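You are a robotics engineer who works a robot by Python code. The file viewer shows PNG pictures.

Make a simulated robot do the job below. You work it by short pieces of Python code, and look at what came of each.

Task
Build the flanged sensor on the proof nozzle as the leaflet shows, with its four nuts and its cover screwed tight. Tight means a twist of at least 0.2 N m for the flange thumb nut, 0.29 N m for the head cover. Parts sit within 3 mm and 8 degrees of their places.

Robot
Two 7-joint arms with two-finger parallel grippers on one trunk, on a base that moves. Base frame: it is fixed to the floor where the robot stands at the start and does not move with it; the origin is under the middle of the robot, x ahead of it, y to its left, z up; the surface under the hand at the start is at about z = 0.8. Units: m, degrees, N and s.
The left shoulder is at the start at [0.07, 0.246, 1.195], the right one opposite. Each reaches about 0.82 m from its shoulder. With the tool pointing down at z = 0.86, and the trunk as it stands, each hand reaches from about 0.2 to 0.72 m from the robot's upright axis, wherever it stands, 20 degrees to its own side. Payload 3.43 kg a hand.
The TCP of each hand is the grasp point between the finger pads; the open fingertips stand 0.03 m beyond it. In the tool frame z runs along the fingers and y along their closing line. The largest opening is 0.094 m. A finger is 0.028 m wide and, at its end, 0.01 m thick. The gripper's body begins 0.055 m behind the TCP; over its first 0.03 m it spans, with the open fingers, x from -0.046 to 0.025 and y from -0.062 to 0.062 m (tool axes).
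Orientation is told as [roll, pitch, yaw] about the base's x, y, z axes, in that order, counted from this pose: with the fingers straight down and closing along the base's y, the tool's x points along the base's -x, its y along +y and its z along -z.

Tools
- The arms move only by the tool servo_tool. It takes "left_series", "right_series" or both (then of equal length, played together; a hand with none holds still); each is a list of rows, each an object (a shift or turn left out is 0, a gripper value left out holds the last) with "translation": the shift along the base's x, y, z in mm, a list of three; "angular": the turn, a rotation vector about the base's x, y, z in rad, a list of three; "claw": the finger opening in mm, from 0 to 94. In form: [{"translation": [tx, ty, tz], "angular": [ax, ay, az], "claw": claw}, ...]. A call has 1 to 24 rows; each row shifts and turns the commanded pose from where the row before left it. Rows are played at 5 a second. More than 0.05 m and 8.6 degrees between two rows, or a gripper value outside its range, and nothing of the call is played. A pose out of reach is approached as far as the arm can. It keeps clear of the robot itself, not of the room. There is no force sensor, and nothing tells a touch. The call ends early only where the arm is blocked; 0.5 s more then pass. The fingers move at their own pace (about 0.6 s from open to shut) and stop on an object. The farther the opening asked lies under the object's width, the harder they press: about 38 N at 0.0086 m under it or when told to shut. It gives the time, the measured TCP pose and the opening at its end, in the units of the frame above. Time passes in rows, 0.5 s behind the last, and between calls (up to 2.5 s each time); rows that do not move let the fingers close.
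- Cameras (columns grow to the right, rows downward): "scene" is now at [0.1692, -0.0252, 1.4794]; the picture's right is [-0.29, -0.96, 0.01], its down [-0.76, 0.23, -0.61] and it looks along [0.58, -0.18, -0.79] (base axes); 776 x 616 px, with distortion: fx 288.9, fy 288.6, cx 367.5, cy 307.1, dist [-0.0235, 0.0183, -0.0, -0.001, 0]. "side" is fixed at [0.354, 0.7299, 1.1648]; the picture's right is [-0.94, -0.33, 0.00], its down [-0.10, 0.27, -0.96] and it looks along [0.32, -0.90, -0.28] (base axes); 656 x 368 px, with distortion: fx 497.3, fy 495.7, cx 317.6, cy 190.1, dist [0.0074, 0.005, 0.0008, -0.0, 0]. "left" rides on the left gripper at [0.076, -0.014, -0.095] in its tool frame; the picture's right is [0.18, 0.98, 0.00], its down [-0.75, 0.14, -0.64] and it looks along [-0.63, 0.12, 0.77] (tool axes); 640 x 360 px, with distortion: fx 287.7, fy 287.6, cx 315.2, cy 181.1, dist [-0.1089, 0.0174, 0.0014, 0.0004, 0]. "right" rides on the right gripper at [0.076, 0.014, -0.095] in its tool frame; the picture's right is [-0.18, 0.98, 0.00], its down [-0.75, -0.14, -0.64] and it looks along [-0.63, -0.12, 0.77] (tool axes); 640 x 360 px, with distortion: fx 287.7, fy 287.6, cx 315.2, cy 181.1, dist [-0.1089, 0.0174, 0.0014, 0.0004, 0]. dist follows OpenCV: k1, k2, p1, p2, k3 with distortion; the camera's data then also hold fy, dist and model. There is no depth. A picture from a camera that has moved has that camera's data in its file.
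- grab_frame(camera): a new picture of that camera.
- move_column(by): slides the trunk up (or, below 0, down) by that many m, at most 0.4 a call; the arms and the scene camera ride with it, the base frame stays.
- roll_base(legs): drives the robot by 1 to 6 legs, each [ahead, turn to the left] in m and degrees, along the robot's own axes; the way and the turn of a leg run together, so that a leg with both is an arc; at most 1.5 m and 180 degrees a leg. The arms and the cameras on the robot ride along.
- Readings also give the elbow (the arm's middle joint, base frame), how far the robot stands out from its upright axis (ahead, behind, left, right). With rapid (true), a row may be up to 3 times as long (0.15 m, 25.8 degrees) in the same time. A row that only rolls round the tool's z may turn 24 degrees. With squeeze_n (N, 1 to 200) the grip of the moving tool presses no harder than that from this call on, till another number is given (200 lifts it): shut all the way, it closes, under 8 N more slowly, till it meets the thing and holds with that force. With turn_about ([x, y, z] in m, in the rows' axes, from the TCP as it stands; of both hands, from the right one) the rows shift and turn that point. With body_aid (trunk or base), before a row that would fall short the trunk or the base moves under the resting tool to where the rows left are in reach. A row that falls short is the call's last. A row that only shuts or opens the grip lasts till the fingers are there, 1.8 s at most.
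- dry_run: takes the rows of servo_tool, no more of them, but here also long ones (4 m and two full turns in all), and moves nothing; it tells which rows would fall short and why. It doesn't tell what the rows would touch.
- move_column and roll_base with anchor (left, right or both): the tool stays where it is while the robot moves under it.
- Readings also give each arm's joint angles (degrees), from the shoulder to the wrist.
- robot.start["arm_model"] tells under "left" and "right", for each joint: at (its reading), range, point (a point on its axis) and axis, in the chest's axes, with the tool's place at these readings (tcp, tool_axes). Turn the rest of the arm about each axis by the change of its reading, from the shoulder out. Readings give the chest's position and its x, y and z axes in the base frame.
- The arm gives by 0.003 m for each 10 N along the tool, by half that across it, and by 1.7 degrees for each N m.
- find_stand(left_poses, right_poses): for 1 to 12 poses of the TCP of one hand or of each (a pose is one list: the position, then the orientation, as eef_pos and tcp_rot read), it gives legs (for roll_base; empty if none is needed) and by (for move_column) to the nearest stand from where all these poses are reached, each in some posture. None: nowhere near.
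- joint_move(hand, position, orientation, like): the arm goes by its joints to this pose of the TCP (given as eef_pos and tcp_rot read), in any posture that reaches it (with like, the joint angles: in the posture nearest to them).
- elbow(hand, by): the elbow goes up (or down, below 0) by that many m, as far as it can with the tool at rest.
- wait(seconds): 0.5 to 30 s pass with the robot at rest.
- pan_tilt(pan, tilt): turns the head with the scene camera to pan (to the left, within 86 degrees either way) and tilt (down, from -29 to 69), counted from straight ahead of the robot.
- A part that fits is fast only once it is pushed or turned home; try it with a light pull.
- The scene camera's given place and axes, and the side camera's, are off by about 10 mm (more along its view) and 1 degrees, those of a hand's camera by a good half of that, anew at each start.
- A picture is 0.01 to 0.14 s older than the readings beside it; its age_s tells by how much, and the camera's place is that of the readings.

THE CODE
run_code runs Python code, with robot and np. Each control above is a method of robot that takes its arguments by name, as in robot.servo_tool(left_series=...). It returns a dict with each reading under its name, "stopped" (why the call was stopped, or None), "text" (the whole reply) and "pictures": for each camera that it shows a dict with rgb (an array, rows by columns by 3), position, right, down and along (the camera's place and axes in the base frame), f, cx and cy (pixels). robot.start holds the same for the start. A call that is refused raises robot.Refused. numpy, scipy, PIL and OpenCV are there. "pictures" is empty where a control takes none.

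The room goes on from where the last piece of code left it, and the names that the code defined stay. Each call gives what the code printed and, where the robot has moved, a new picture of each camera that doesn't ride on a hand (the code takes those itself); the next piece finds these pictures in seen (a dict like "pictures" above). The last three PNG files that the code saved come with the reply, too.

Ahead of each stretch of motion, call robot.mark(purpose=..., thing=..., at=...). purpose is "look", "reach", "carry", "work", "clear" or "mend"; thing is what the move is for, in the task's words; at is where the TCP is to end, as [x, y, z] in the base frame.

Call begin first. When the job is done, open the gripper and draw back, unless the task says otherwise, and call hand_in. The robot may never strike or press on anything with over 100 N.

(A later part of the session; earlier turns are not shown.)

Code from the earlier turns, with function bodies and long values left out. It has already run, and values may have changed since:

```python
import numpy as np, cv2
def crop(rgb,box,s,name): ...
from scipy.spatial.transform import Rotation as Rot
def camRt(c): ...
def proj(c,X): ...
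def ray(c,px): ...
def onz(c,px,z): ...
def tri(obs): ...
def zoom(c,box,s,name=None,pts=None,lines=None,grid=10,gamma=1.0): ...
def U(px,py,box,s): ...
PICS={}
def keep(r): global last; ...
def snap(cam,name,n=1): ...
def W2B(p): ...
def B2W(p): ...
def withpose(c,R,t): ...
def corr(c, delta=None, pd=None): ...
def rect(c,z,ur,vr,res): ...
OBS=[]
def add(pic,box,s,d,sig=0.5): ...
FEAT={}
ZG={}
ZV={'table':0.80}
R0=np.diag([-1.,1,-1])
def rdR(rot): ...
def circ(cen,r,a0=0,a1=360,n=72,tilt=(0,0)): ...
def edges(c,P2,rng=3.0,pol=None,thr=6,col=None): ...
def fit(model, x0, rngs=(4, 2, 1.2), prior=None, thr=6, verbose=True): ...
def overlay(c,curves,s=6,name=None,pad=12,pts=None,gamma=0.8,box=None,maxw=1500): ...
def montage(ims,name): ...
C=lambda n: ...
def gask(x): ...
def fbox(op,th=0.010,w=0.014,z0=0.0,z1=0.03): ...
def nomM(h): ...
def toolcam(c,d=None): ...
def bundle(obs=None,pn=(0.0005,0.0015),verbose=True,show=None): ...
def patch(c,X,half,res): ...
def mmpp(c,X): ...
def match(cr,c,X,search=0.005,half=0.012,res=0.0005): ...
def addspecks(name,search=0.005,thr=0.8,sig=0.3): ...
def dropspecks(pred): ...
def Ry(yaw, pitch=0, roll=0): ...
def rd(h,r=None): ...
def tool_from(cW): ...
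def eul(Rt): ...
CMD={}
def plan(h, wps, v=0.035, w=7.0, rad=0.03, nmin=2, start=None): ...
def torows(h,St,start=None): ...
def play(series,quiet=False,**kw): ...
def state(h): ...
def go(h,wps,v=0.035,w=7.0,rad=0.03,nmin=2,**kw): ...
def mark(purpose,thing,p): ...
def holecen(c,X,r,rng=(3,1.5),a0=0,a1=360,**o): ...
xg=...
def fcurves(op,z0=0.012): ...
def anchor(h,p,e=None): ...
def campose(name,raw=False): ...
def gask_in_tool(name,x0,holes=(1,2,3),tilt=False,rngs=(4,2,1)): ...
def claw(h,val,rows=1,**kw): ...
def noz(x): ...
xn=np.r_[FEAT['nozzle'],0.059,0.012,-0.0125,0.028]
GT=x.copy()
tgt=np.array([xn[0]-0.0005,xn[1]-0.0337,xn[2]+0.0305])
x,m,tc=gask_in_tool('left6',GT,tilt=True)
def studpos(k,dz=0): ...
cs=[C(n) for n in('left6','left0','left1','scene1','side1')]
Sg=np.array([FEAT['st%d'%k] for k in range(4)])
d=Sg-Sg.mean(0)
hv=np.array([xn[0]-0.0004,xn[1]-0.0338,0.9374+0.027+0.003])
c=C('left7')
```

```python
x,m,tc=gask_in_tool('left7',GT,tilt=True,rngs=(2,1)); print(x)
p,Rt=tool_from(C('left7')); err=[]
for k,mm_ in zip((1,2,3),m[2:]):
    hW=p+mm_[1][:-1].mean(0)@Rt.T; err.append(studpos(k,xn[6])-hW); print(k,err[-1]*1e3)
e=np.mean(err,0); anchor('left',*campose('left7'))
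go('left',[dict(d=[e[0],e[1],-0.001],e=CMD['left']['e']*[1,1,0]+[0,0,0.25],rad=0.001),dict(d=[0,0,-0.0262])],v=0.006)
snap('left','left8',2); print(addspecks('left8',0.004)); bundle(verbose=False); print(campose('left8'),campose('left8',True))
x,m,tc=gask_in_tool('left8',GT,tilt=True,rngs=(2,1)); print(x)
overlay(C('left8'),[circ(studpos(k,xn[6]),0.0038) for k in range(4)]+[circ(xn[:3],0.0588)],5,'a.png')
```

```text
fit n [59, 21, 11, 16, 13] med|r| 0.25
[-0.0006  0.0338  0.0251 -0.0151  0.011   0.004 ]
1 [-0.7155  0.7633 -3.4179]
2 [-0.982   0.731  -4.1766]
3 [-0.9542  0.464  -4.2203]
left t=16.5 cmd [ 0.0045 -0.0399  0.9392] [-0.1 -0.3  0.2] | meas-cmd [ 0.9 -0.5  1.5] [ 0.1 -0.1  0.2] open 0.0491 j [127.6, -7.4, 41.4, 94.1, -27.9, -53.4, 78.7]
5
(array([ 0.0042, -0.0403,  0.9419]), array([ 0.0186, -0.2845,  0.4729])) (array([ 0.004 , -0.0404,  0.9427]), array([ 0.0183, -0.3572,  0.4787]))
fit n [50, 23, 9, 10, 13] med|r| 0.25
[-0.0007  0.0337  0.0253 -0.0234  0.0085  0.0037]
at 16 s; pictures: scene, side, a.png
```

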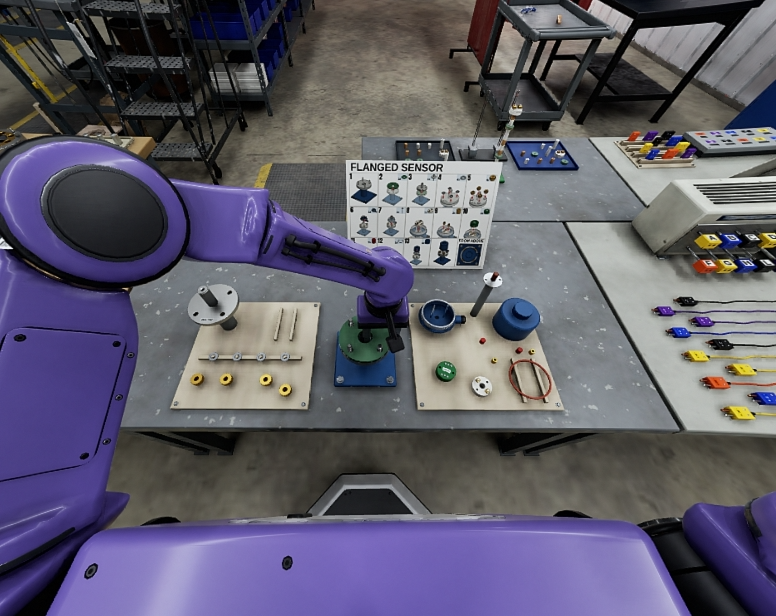

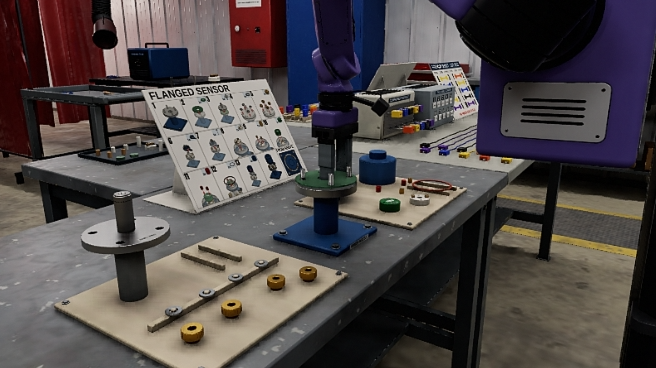

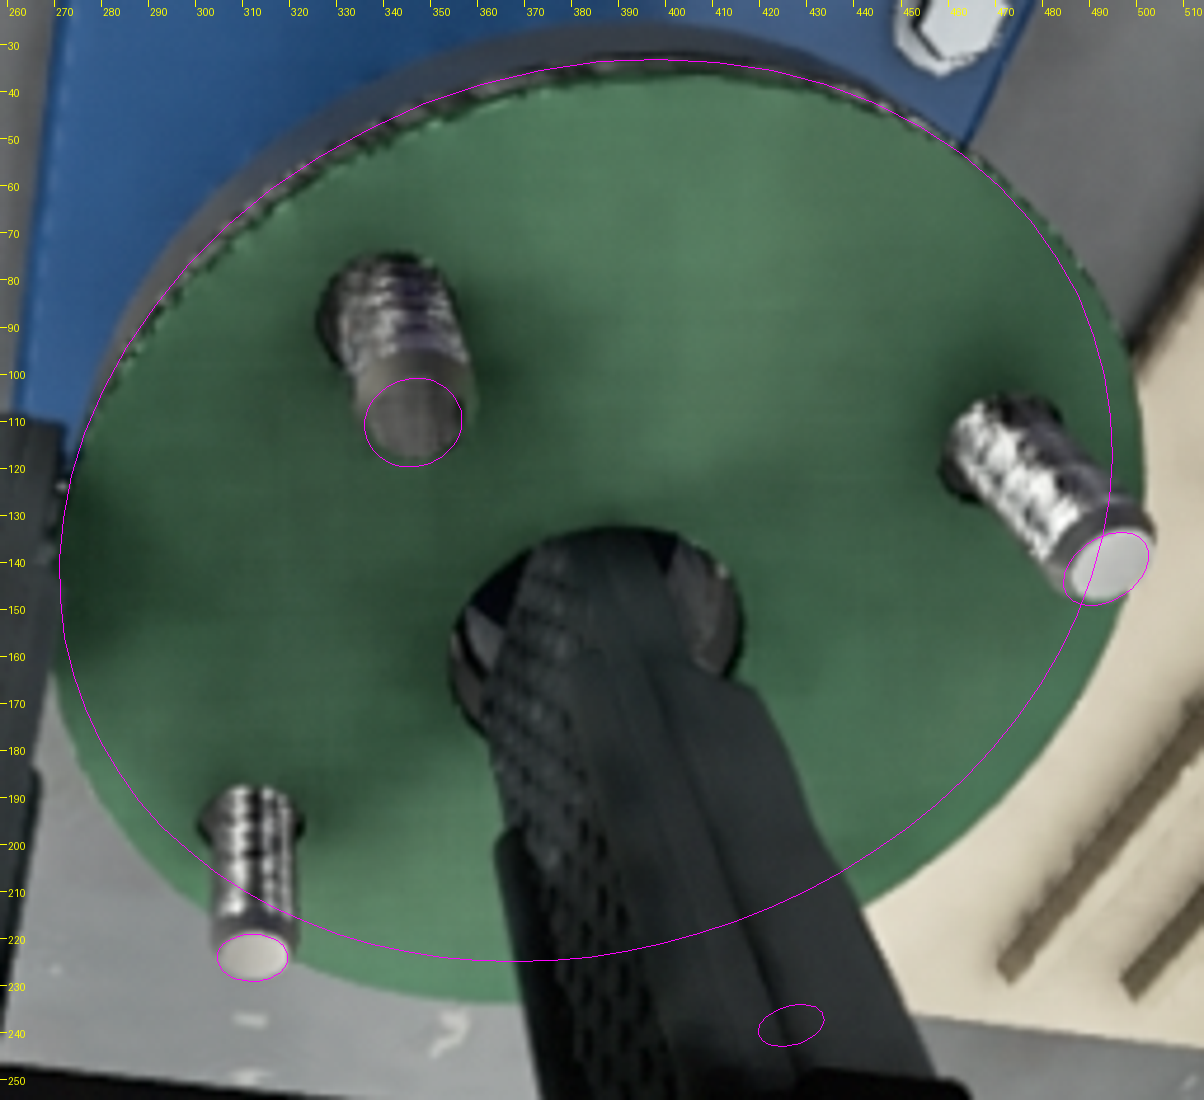

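```python
go('left',[dict(d=[0,0,-0.002])],v=0.004,quiet=True)
mark('clear','gasket',CMD['left']['p']+[0,0,0.04])
claw('left',56.5)
snap('left','left9',2)
def cyl_sil(c,cen,r,z0,z1,n=12):
    t=np.array(c['position']); d=t[:2]-np.array(cen[:2]); D_=np.linalg.norm(d); a=np.arctan2(d[1],d[0]); b=np.arccos(min(1,r/D_)); o=[]
    for s in(1,-1):
        q=np.array(cen[:2])+r*np.array([np.cos(a+s*b),np.sin(a+s*b)])
        o.append(np.stack([np.full(n,q[0]),np.full(n,q[1]),np.linspace(z0,z1,n)],1))
    return o
def arc(c,cen,r,side='near',n=36,m=8):
    t=np.array(c['position']); d=t[:2]-np.array(cen[:2]); D_=np.linalg.norm(d); a=np.degrees(np.arctan2(d[1],d[0])); b=np.degrees(np.arccos(min(1,r/D_)))
    return circ(cen,r,a-b+m,a+b-m,n) if side=='near' else circ(cen,r,a+b+m,a+360-b-m,n)
def well(x,c):
    cen=x[:3]; cs=[circ(cen,x[3]),arc(c,cen-[0,0,x[4]],x[3])]
    cs+=cyl_sil(c,cen,x[5],cen[2]+0.003,cen[2]+x[6]-0.005); cs.append(arc(c,cen+[0,0,x[6]],x[5]-0.001,'far'))
    for k in range(4):
        a=x[7]+np.pi/4+k*np.pi/2; cs.append(arc(c,cen+0.045*np.array([np.cos(a),np.sin(a),0]),0.006,n=10))
    return cs
cs=[C(n) for n in('left1','left6','scene1','side1','left7')]
xw=fit(lambda x:[(c,k) for c in cs for k in well(x,c)],[0.103,0.361,0.911,0.0588,0.009,0.011,0.053,-0.012],rngs=(5,3,1.5,1)); print(xw)
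montage([overlay(cs[0],well(xw,cs[0]),6),overlay(cs[1],well(xw,cs[1]),6)],'a.png')
overlay(cs[3],well(xw,cs[3])+[circ([xw[0],xw[1],0.804],0.018)],8,'b.png')
overlay(C('left9'),gask(np.r_[xn[:2],xn[2]+0.002,xg[3:7],xn[5]]),4,'c.png')
```

```text
left t=17.5 cmd [ 0.0045 -0.0399  0.9372] [-0.1 -0.3  0.2] | meas-cmd [ 0.8 -0.3  2.6] [0.7 0.1 0.2] open 0.0562 j [127.4, -7.8, 41.2, 93.7, -27.6, -53.8, 78.7]
fit n [64, 28, 11, 12, 33, 6, 8, 10, 8, 59, 36, 12, 12, 34, 5, 10, 10, 10, 71, 26, 12, 12, 36, 8, 10, 10, 10, 65, 36, 11, 10, 36, 10, 9, 10, 4, 29, 21, 0, 0, 0, 0, 0, 0, 10] med|r| 0.17
[ 0.1039  0.3621  0.9093  0.0585  0.0108  0.0117  0.0548 -0.0113]
at 18 s; pictures: scene, side, a.png, b.png, c.png
```

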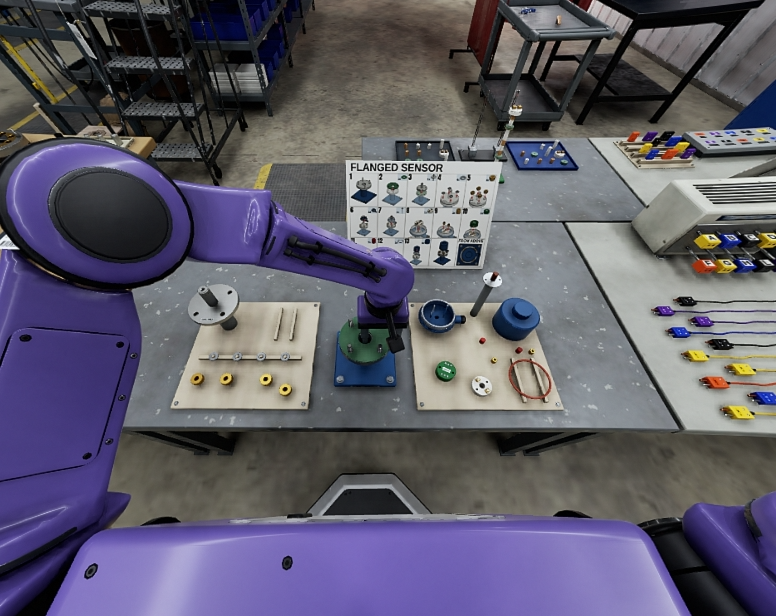

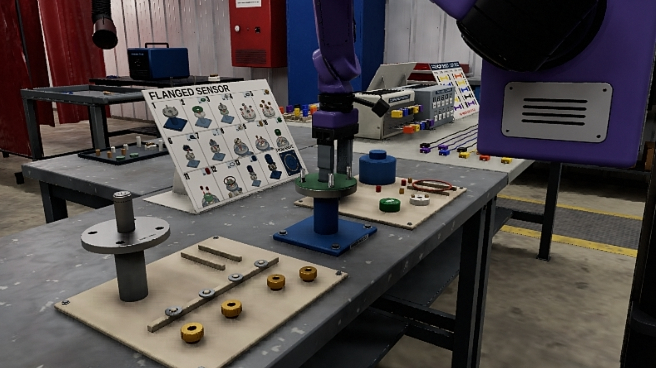

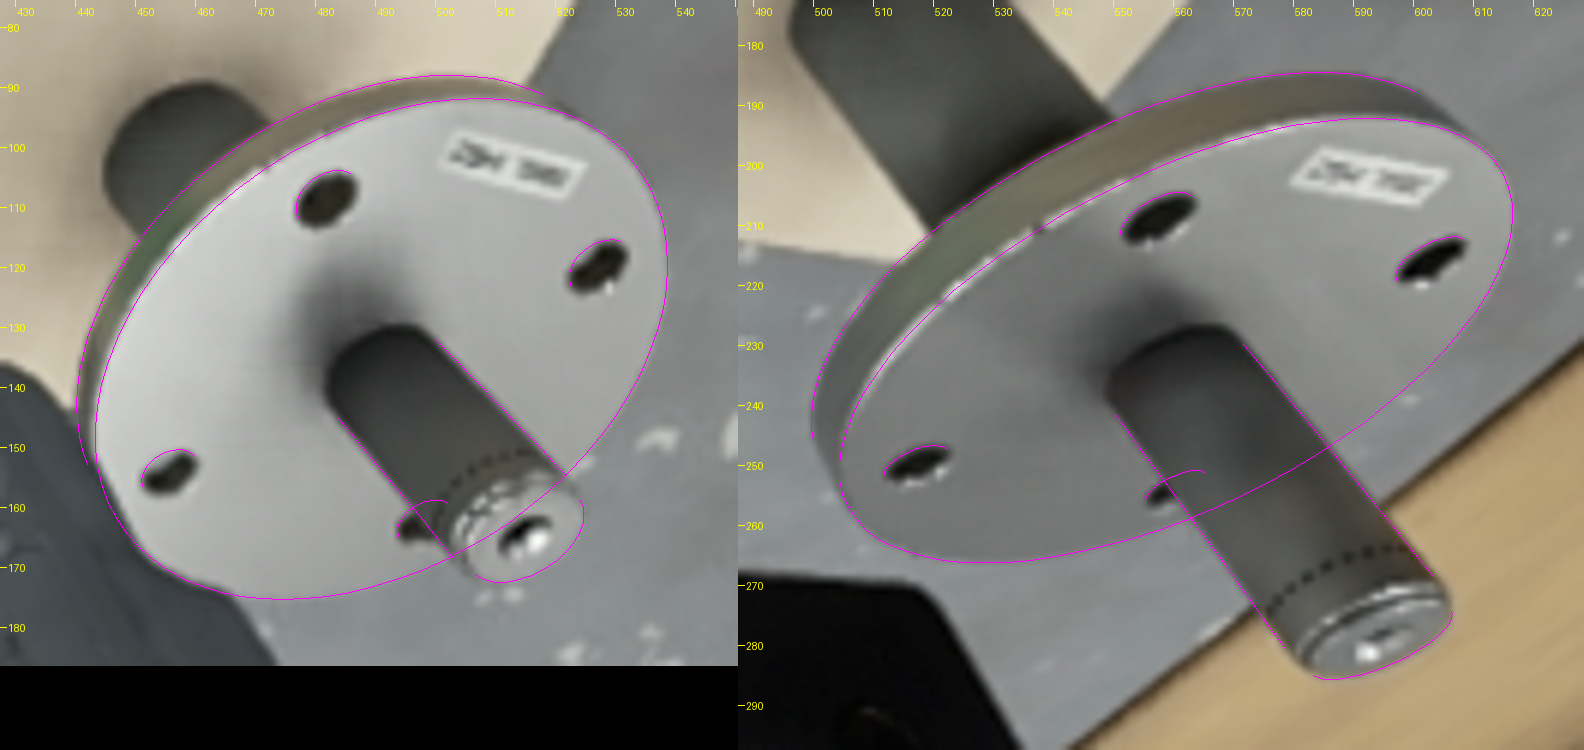

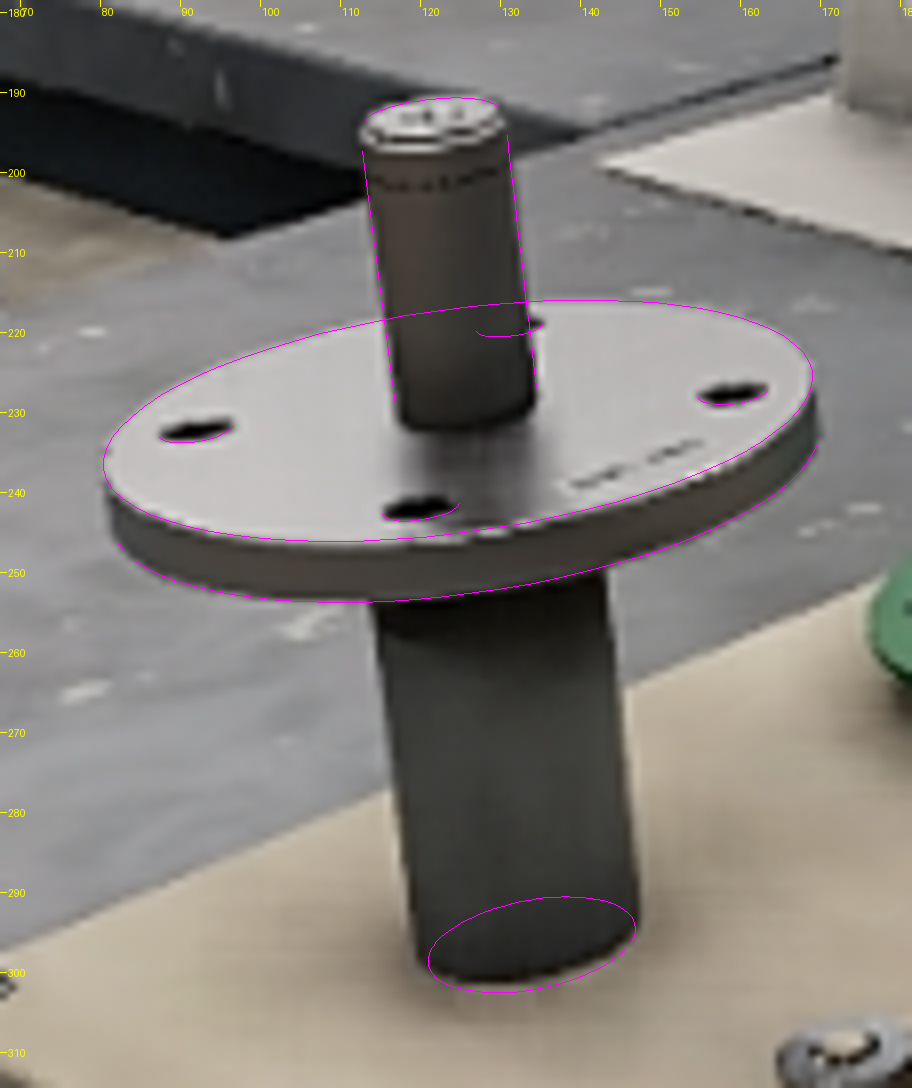

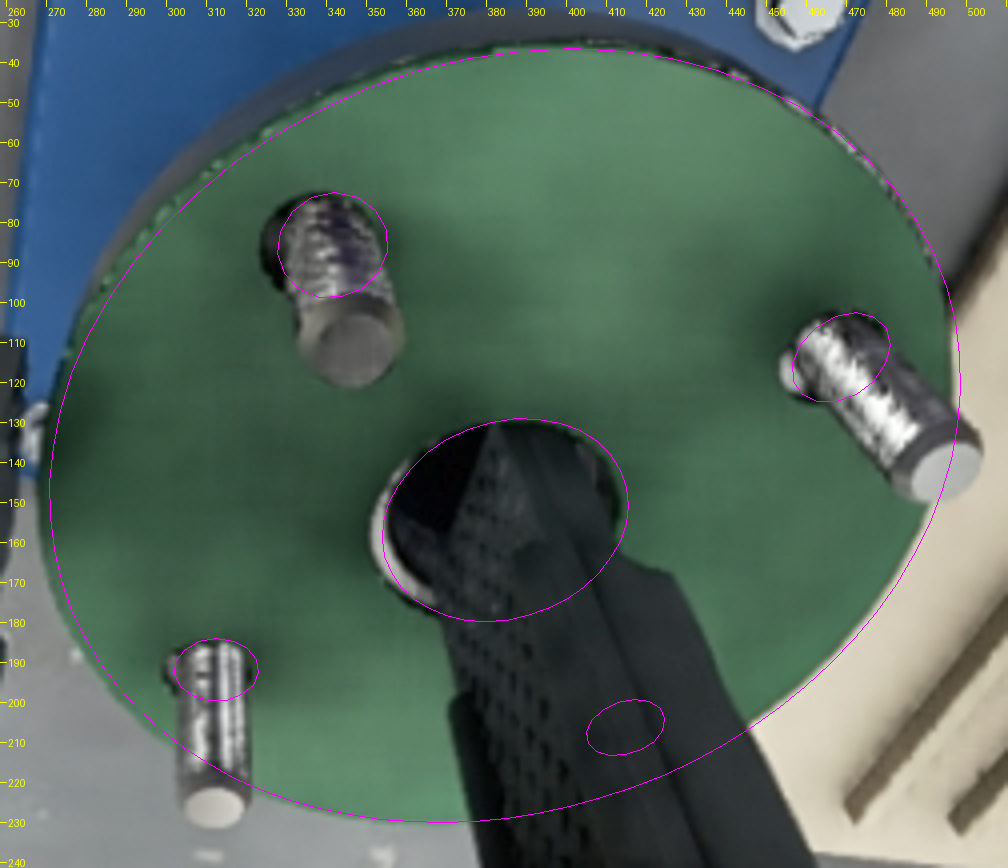

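```python
wp=np.array([xw[0],xw[1],xw[2]+0.042])
anchor('left',CMD['left']['p']+[0.0003,-0.0003,0.001],[0,-0.2,0.35])
mark('reach','thermowell',wp)
go('left',[dict(d=[0,0,0.075],rad=0.035),dict(p=wp+[0,0,0.085],e=[0,0,0],claw=46,rad=0.035),dict(p=wp)],v=0.04)
snap('left','left10',3); print(addspecks('left10',0.004)); bundle(verbose=False); print(campose('left10'),campose('left10',True))
c=C('left10')
def wellvis(x,c): 
    k=well(x,c); return [k[0],k[6],k[7]]+[k[4]]
x10=fit(lambda x:[(c,k) for k in wellvis(np.r_[x[:3],xw[3:7],x[3]],c)[:3]],np.r_[xw[:3],xw[7]],rngs=(3,1.5,1)); print(x10)
p,Rt=tool_from(c); print('well in tool',(x10[:3]-p)@Rt)
overlay(c,well(np.r_[x10[:3],xw[3:7],x10[3]],c),3,'a.png',box=(100,0,560,300))
c=snap('scene','scene2',2); overlay(C('scene2'),noz(xn),10,'b.png')
```

```text
left t=21.7 cmd [0.1039 0.3621 0.9513] [0. 0. 0.] | meas-cmd [0.1 2.  0.1] [-0.2  0.   0.1] open 0.0462 j [128.9, 43.9, 23.6, 87.6, -38.1, -67.3, 36.2]
26
(array([0.1017, 0.3634, 0.9519]), array([-0.1711,  0.0789,  0.0172])) (array([0.1013, 0.3637, 0.9524]), array([-0.1558,  0.0907,  0.0701]))
fit n [43, 10, 9] med|r| 0.21
[ 0.1039  0.3623  0.9097 -0.0083]
well in tool [-0.0023 -0.0009  0.0422]
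at 22 s; pictures: scene, side, a.png, b.png
```

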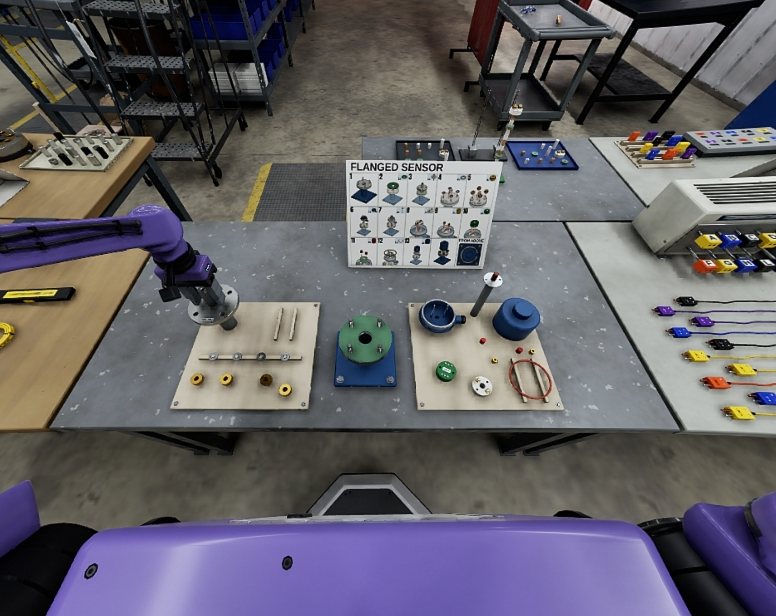

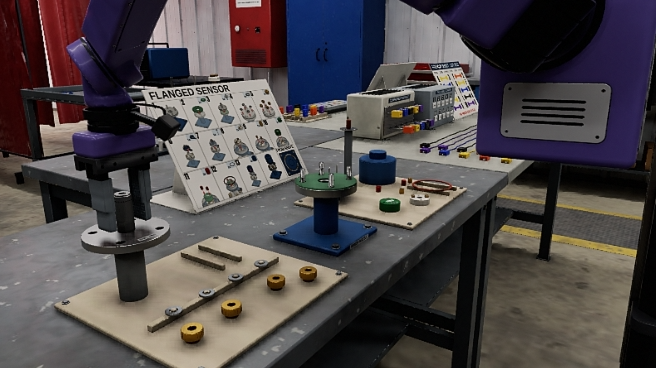

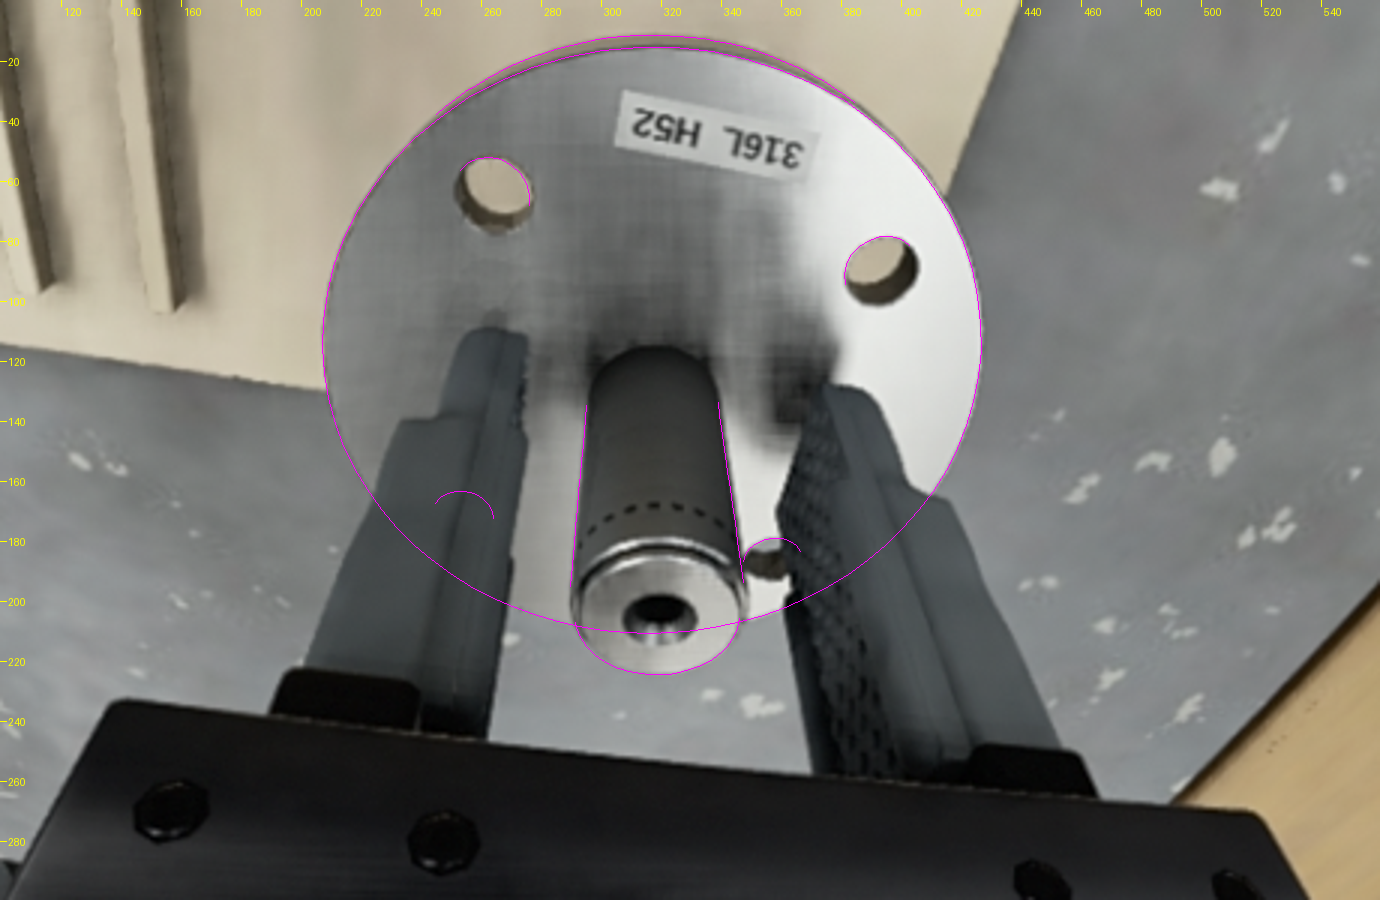

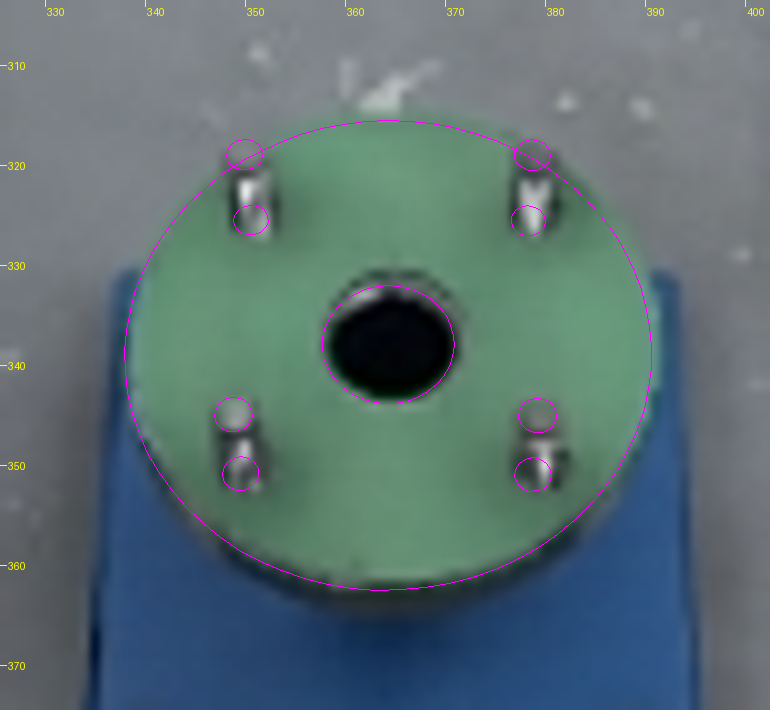

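```python
anchor('left',*campose('left10'))
go('left',[dict(p=[x10[0],x10[1],CMD['left']['p'][2]],e=[0,0,0],claw=30)],nmin=2,quiet=True,squeeze_n=200)
claw('left',0)
hv=np.array([xn[0],xn[1],1.092])
mark('carry','thermowell',[xn[0],xn[1],0.9625])
go('left',[dict(d=[0,0,0.155],rad=0.04),dict(p=hv+[0,0,0.012],rad=0.02),dict(p=hv)],v=0.035)
snap('left','left11',3); print(addspecks('left11',0.004)); bundle(verbose=False); print(campose('left11'),campose('left11',True))
def well_in_tool(name,x0,rngs=(4,2,1),tilt=True):
    tc=toolcam(PICS[name])
    def model(x):
        Rm=Rot.from_rotvec([x[4],x[5],0]).as_matrix()@R0
        ks=gask(np.r_[0,0,0,xw[3],0.016,0.045,0.006,x[3]]); ks=[ks[0],ks[3],ks[4]]
        return [(tc,x[:3]+k@Rm.T) for k in ks]
    x=fit(model,x0,rngs=rngs,prior=[1,1,1,1,0.01,0.01]); return x,model(x),tc
WT,m,tc=well_in_tool('left11',[0,0,0.042,-0.01,0,0]); print(WT)
overlay(tc,[k[1] for k in m],3,'a.png',box=(0,0,640,360))
c=snap('side','side3',3); p,Rt=tool_from(C('left11')); cw=p+Rt@WT[:3]; print(cw)
overlay(C('side3'),[circ(cw,xw[3])]+[circ(cw-[0,0,d],0.008) for d in(0.06,0.08,0.10)]+[circ(xn[:3],0.015)],7,'b.png')
```

```text
left t=22.9 cmd [0.1039 0.3623 0.9519] [0. 0. 0.] | meas-cmd [ 2.4  0.9 -0.8] [ 0.   0.  -0.3] open 0.0233 j [128.5, 43.2, 23.9, 87.0, -37.8, -67.4, 36.0]
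left t=27.8 cmd [ 0.005  -0.0061  1.092 ] [0. 0. 0.] | meas-cmd [ 3.3 -1.3 -0.5] [0.2 0.  0.2] open 0.0234 j [144.7, 4.0, 46.6, 97.8, -12.5, -72.7, 76.1]
44
(array([ 0.0074, -0.0076,  1.0905]), array([0.2498, 0.0738, 0.1373])) (array([ 0.0074, -0.0081,  1.0903]), array([0.1601, 0.0823, 0.1491]))
fit n [47, 16, 14] med|r| 0.17
[ 0.0004  0.0002  0.0425 -0.0021 -0.0035 -0.0019]
[ 0.007  -0.0072  1.048 ]
at 28 s; pictures: scene, side, a.png, b.png
```

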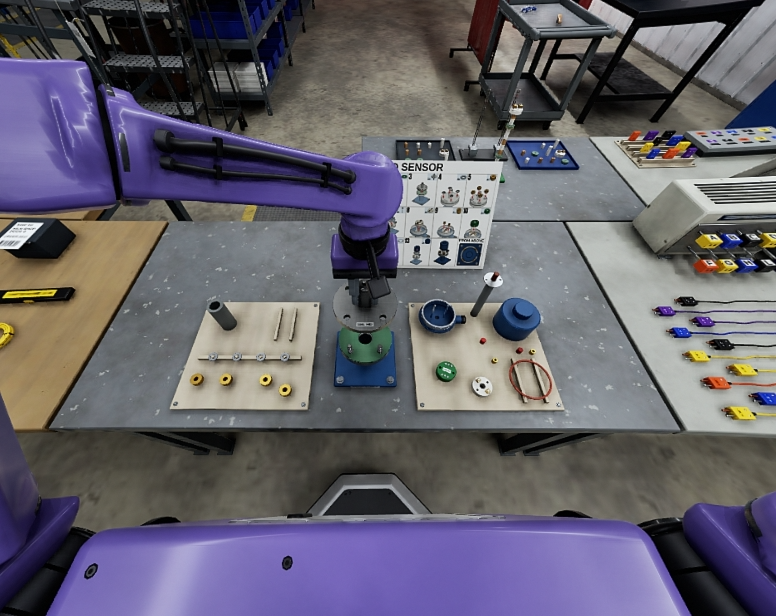

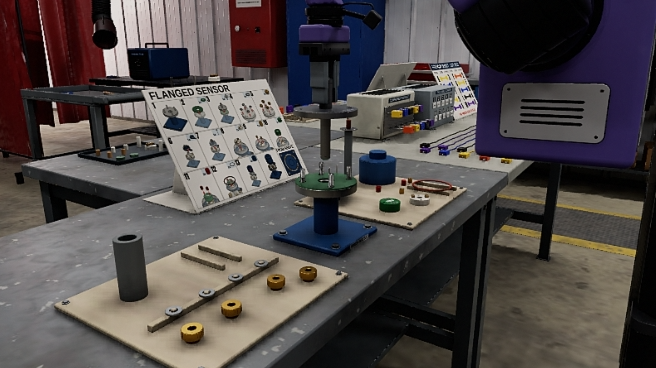

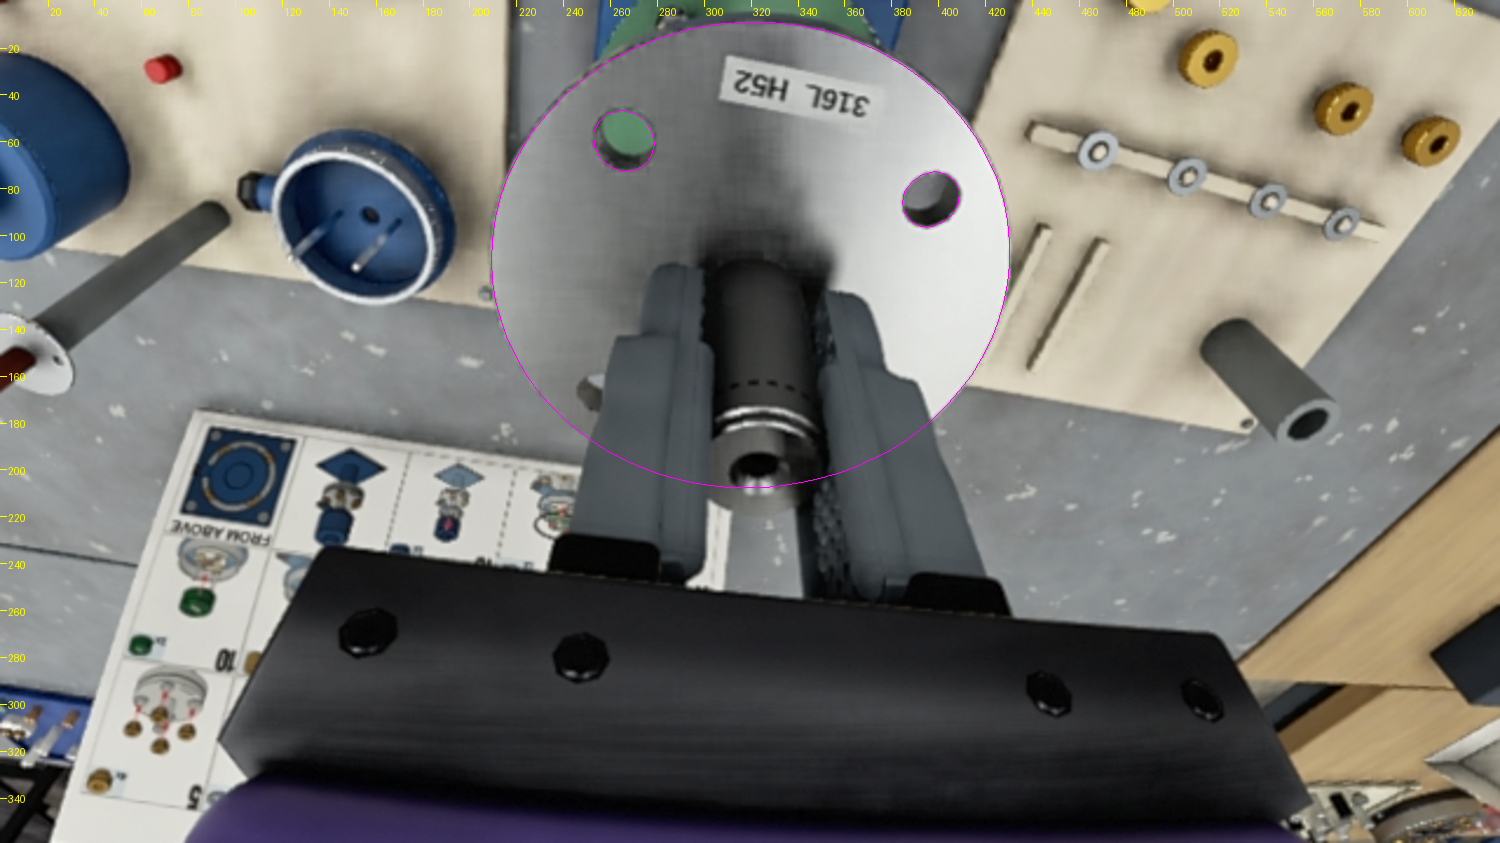

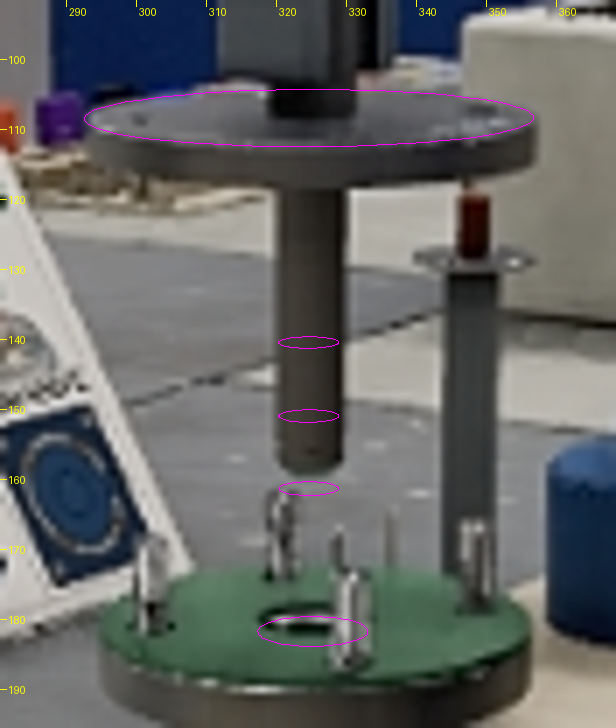

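```python
anchor('left',*campose('left11'))
go('left',[dict(p=[xn[0]+0.0004,xn[1]-0.0002,1.075],e=[0,0,-0.55],rad=0.01),dict(p=[xn[0]+0.0004,xn[1]-0.0002,0.9935])],v=0.02)
snap('left','left12',3); print(addspecks('left12',0.004)); bundle(verbose=False); print(campose('left12'),campose('left12',True))
WT,m,tc=well_in_tool('left12',WT,rngs=(2,1)); print(WT)
p,Rt=tool_from(C('left12')); err=[]
for k,mm_ in zip((1,2),m[1:]):
    hW=p+mm_[1][:-1].mean(0)@Rt.T; err.append(studpos(k,xn[6])-hW); print(k,err[-1]*1e3)
overlay(C('left12'),[circ(studpos(k,xn[6]),0.0038) for k in range(4)]+[circ(xn[:3]+[0,0,0.002],0.0588)],6,'a.png')
```

```text
left t=29.8 cmd [ 0.0054 -0.0063  0.9935] [ 0.   0.  -0.6] | meas-cmd [ 0.5  1.3 -0.3] [-0.3 -0.4  0.1] open 0.0234 j [136.5, -0.3, 41.4, 101.0, -23.2, -56.6, 74.0]
27
(array([ 0.0047, -0.0058,  0.9938]), array([-0.2478, -0.2672, -0.5315])) (array([ 0.0039, -0.0062,  0.9938]), array([-0.2789, -0.2005, -0.5202]))
fit n [48, 16, 16] med|r| 0.15
[ 0.0004  0.0003  0.0425 -0.0085  0.0062 -0.0021]
1 [  0.3012  -0.6218 -13.2967]
2 [  0.681   -0.631  -13.9635]
at 30 s; pictures: scene, side, a.png
```

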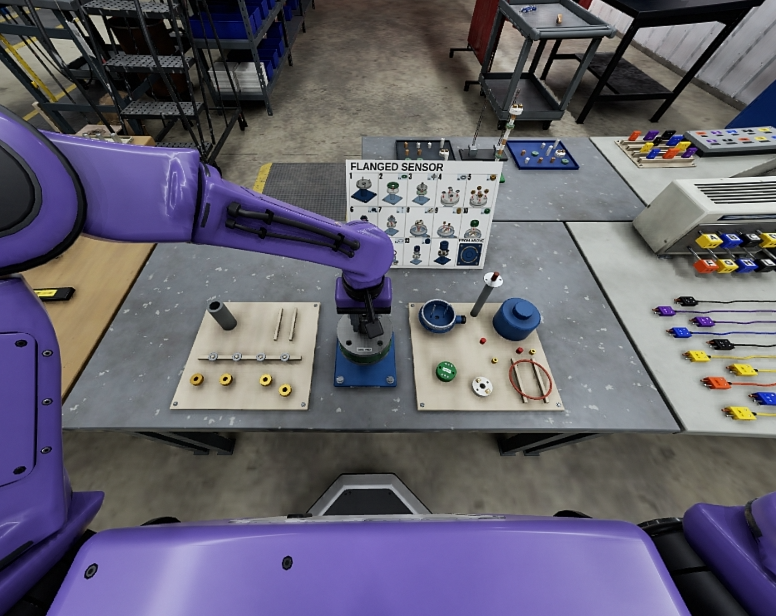

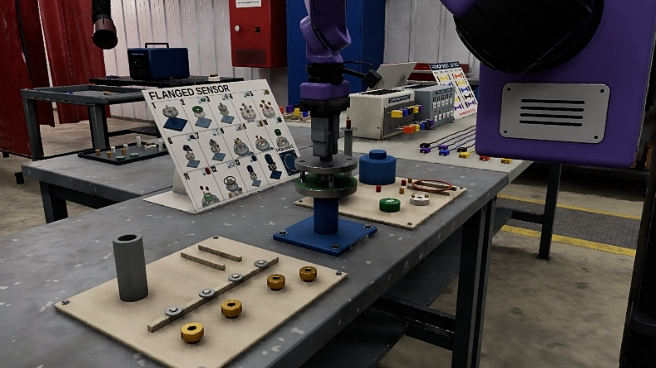

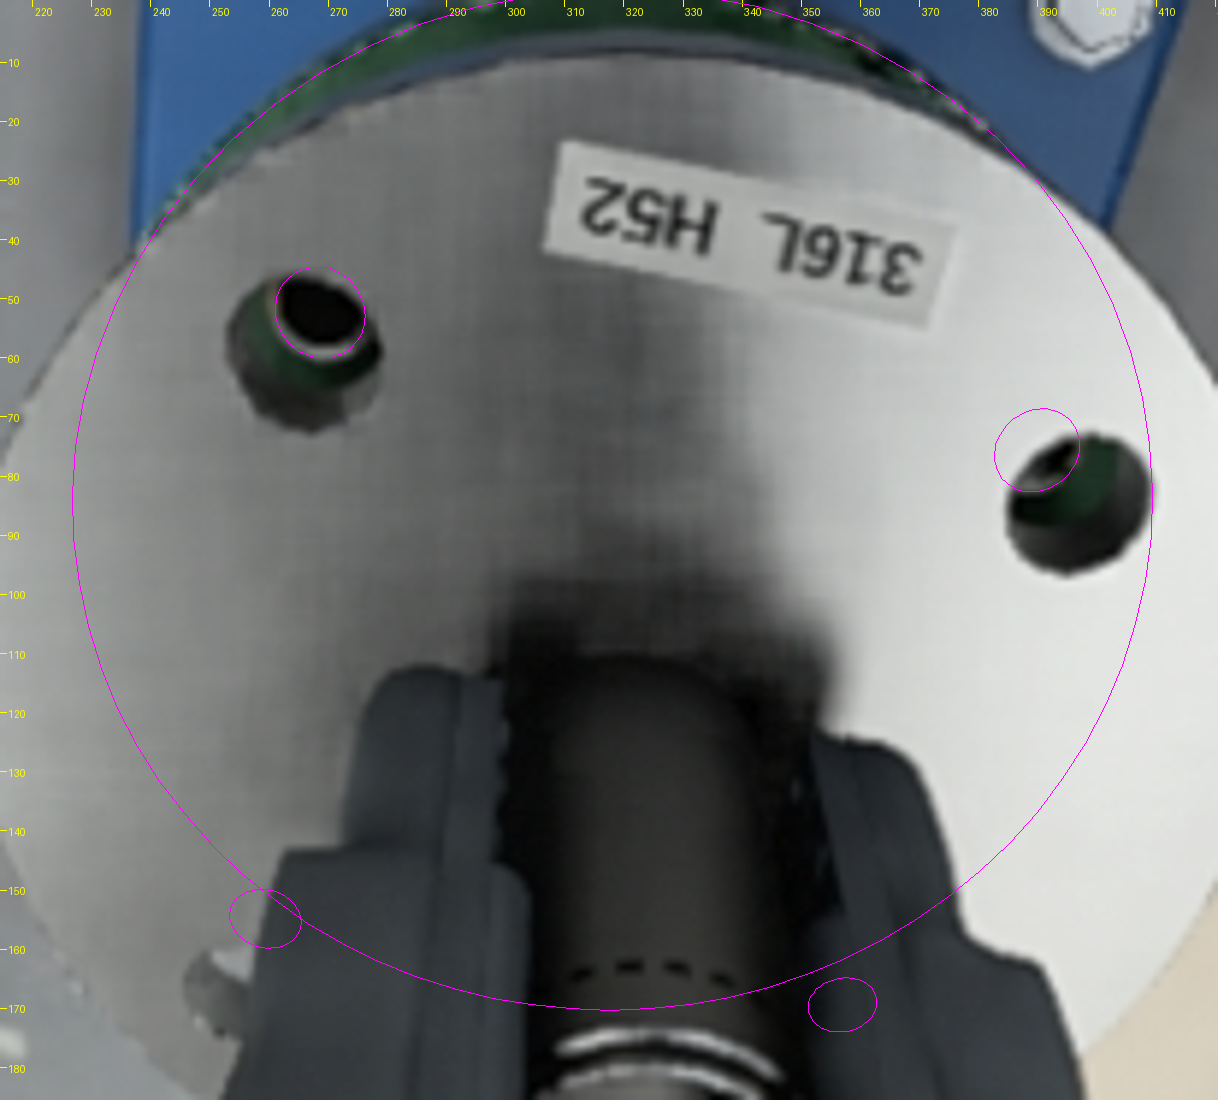

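```python
anchor('left',*campose('left12'))
go('left',[dict(d=[0.0005,-0.0006,-0.0012],e=[-0.1,-0.1,-0.3],rad=0.001),dict(d=[0,0,-0.031])],v=0.006)
snap('left','left13',3); print(addspecks('left13',0.004)); bundle(verbose=False); print(campose('left13'),campose('left13',True))
WT2,m,tc=well_in_tool('left13',WT,rngs=(2,1)); print(WT2)
p,Rt=tool_from(C('left13')); cw=p+Rt@WT2[:3]; print(cw)
overlay(C('left13'),[circ(studpos(k,xn[6]),0.0038) for k in range(4)]+[circ(xn[:3]+[0,0,0.002],0.0588)],4,'a.png')
c=snap('side','side4',3); overlay(C('side4'),[circ(cw,xw[3]),circ(xn[:3],0.0588)],12,'b.png')
```

```text
left t=31.7 cmd [ 0.0052 -0.0064  0.9616] [-0.1 -0.1 -0.3] | meas-cmd [-0.3  0.5  4.3] [ 0.1  0.1 -0.2] open 0.0234 j [133.4, -2.7, 39.5, 100.0, -24.9, -53.0, 73.3]
18
(array([ 0.0044, -0.0064,  0.965 ]), array([-0.0476,  0.0077, -0.5238])) (array([ 0.0041, -0.0065,  0.9648]), array([-0.0468,  0.0432, -0.5065]))
fit n [53, 10, 10] med|r| 0.11
[ 0.0004  0.0002  0.0424 -0.0084 -0.0017 -0.0033]
[ 0.004  -0.0062  0.9227]
at 32 s; pictures: scene, side, a.png, b.png
```

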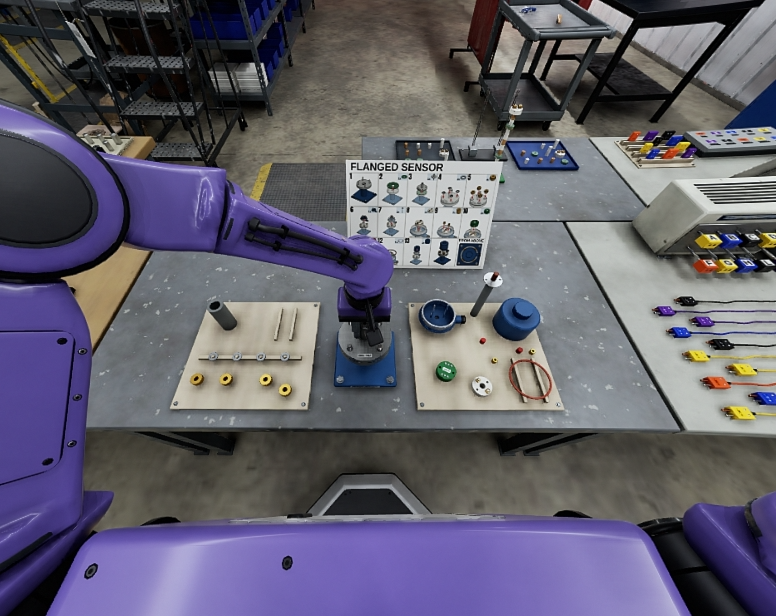

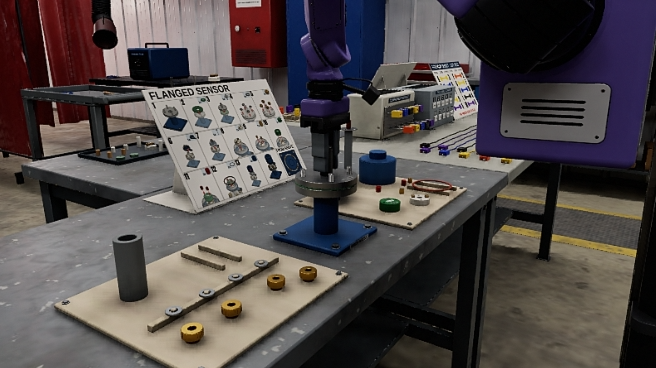

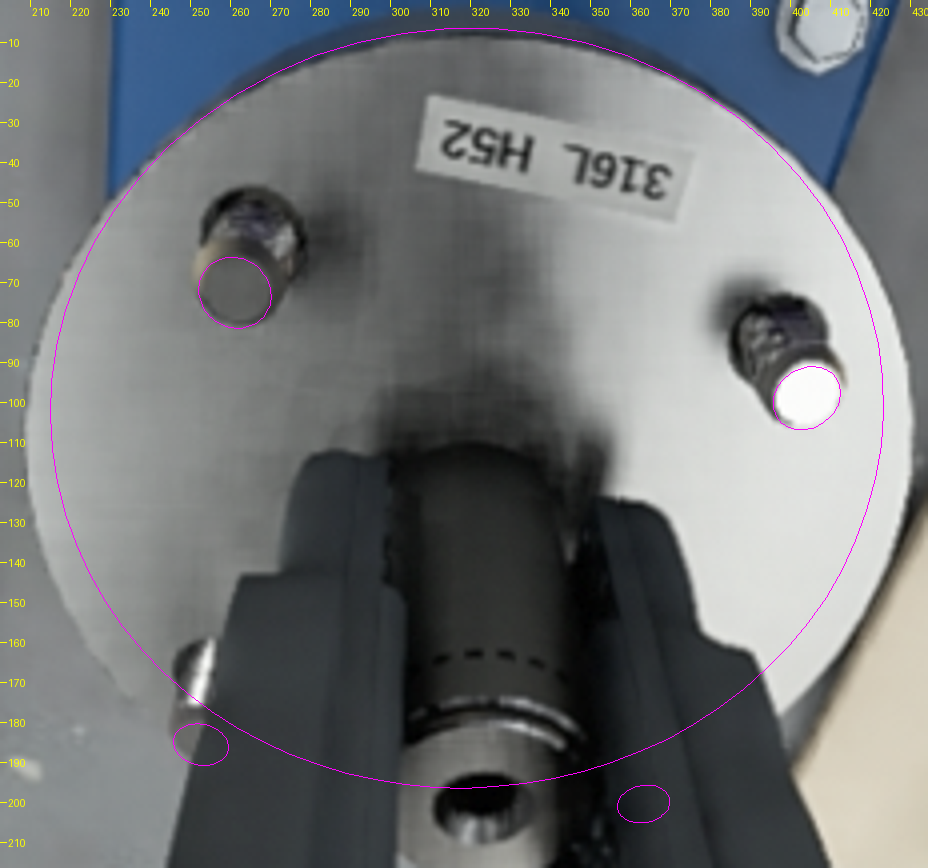

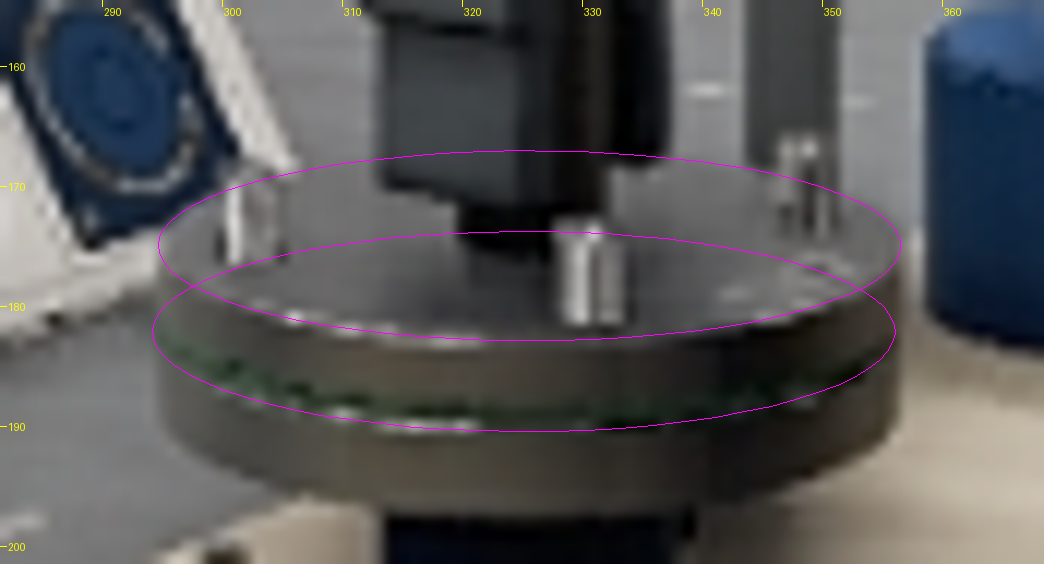

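```python
FL=0.9225
cs={n:C(n) for n in('left0','left1','left6','left7','left11','left12','scene1','side1')}
WA={}
for w,ns in(('wash1',('left0','left1','left6','left11','side1')),('wash2',('left0','left1','left6','left7','left11','side1')),('wash3',('left0','left1','left7','left11','side1')),('wash4',('left0','left7','left11','left12','side1'))):
    x=fit(lambda x:[(cs[n],circ(x[:3],x[3],n=36),dict(col=(0.5,0,-0.8))) for n in ns],np.r_[FEAT[w],0.011],rngs=(2.5,1.5,1),thr=2); WA[w]=x; print(w,x)
c=cs['left11']; overlay(c,[circ(x[:3],x[3]) for x in WA.values()]+[circ(x[:3],0.0055) for x in WA.values()],12,'a.png',pad=8)
c=cs['left7']; overlay(c,[circ(x[:3],x[3]) for x in list(WA.values())[1:]]+[circ(x[:3],0.0055) for x in list(WA.values())[1:]],12,'b.png',pad=8)
c=cs['side1']; overlay(c,[circ(x[:3],x[3]) for x in WA.values()]+[circ(FEAT['nut%d'%i],0.0125) for i in(1,2,3,4)],9,'c.png',pad=18)
```

```text
fit n [33, 36, 34, 32, 27] med|r| 0.25
wash1 [0.0041 0.3737 0.8183 0.0107]
fit n [30, 36, 36, 25, 32, 29] med|r| 0.22
wash2 [0.0036 0.3138 0.8183 0.0108]
fit n [30, 36, 33, 35, 36] med|r| 0.21
wash3 [0.0028 0.2538 0.8183 0.0108]
fit n [28, 35, 36, 35, 24] med|r| 0.23
wash4 [0.0022 0.1942 0.8178 0.0108]
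at 32 s; pictures: a.png, b.png, c.png
```

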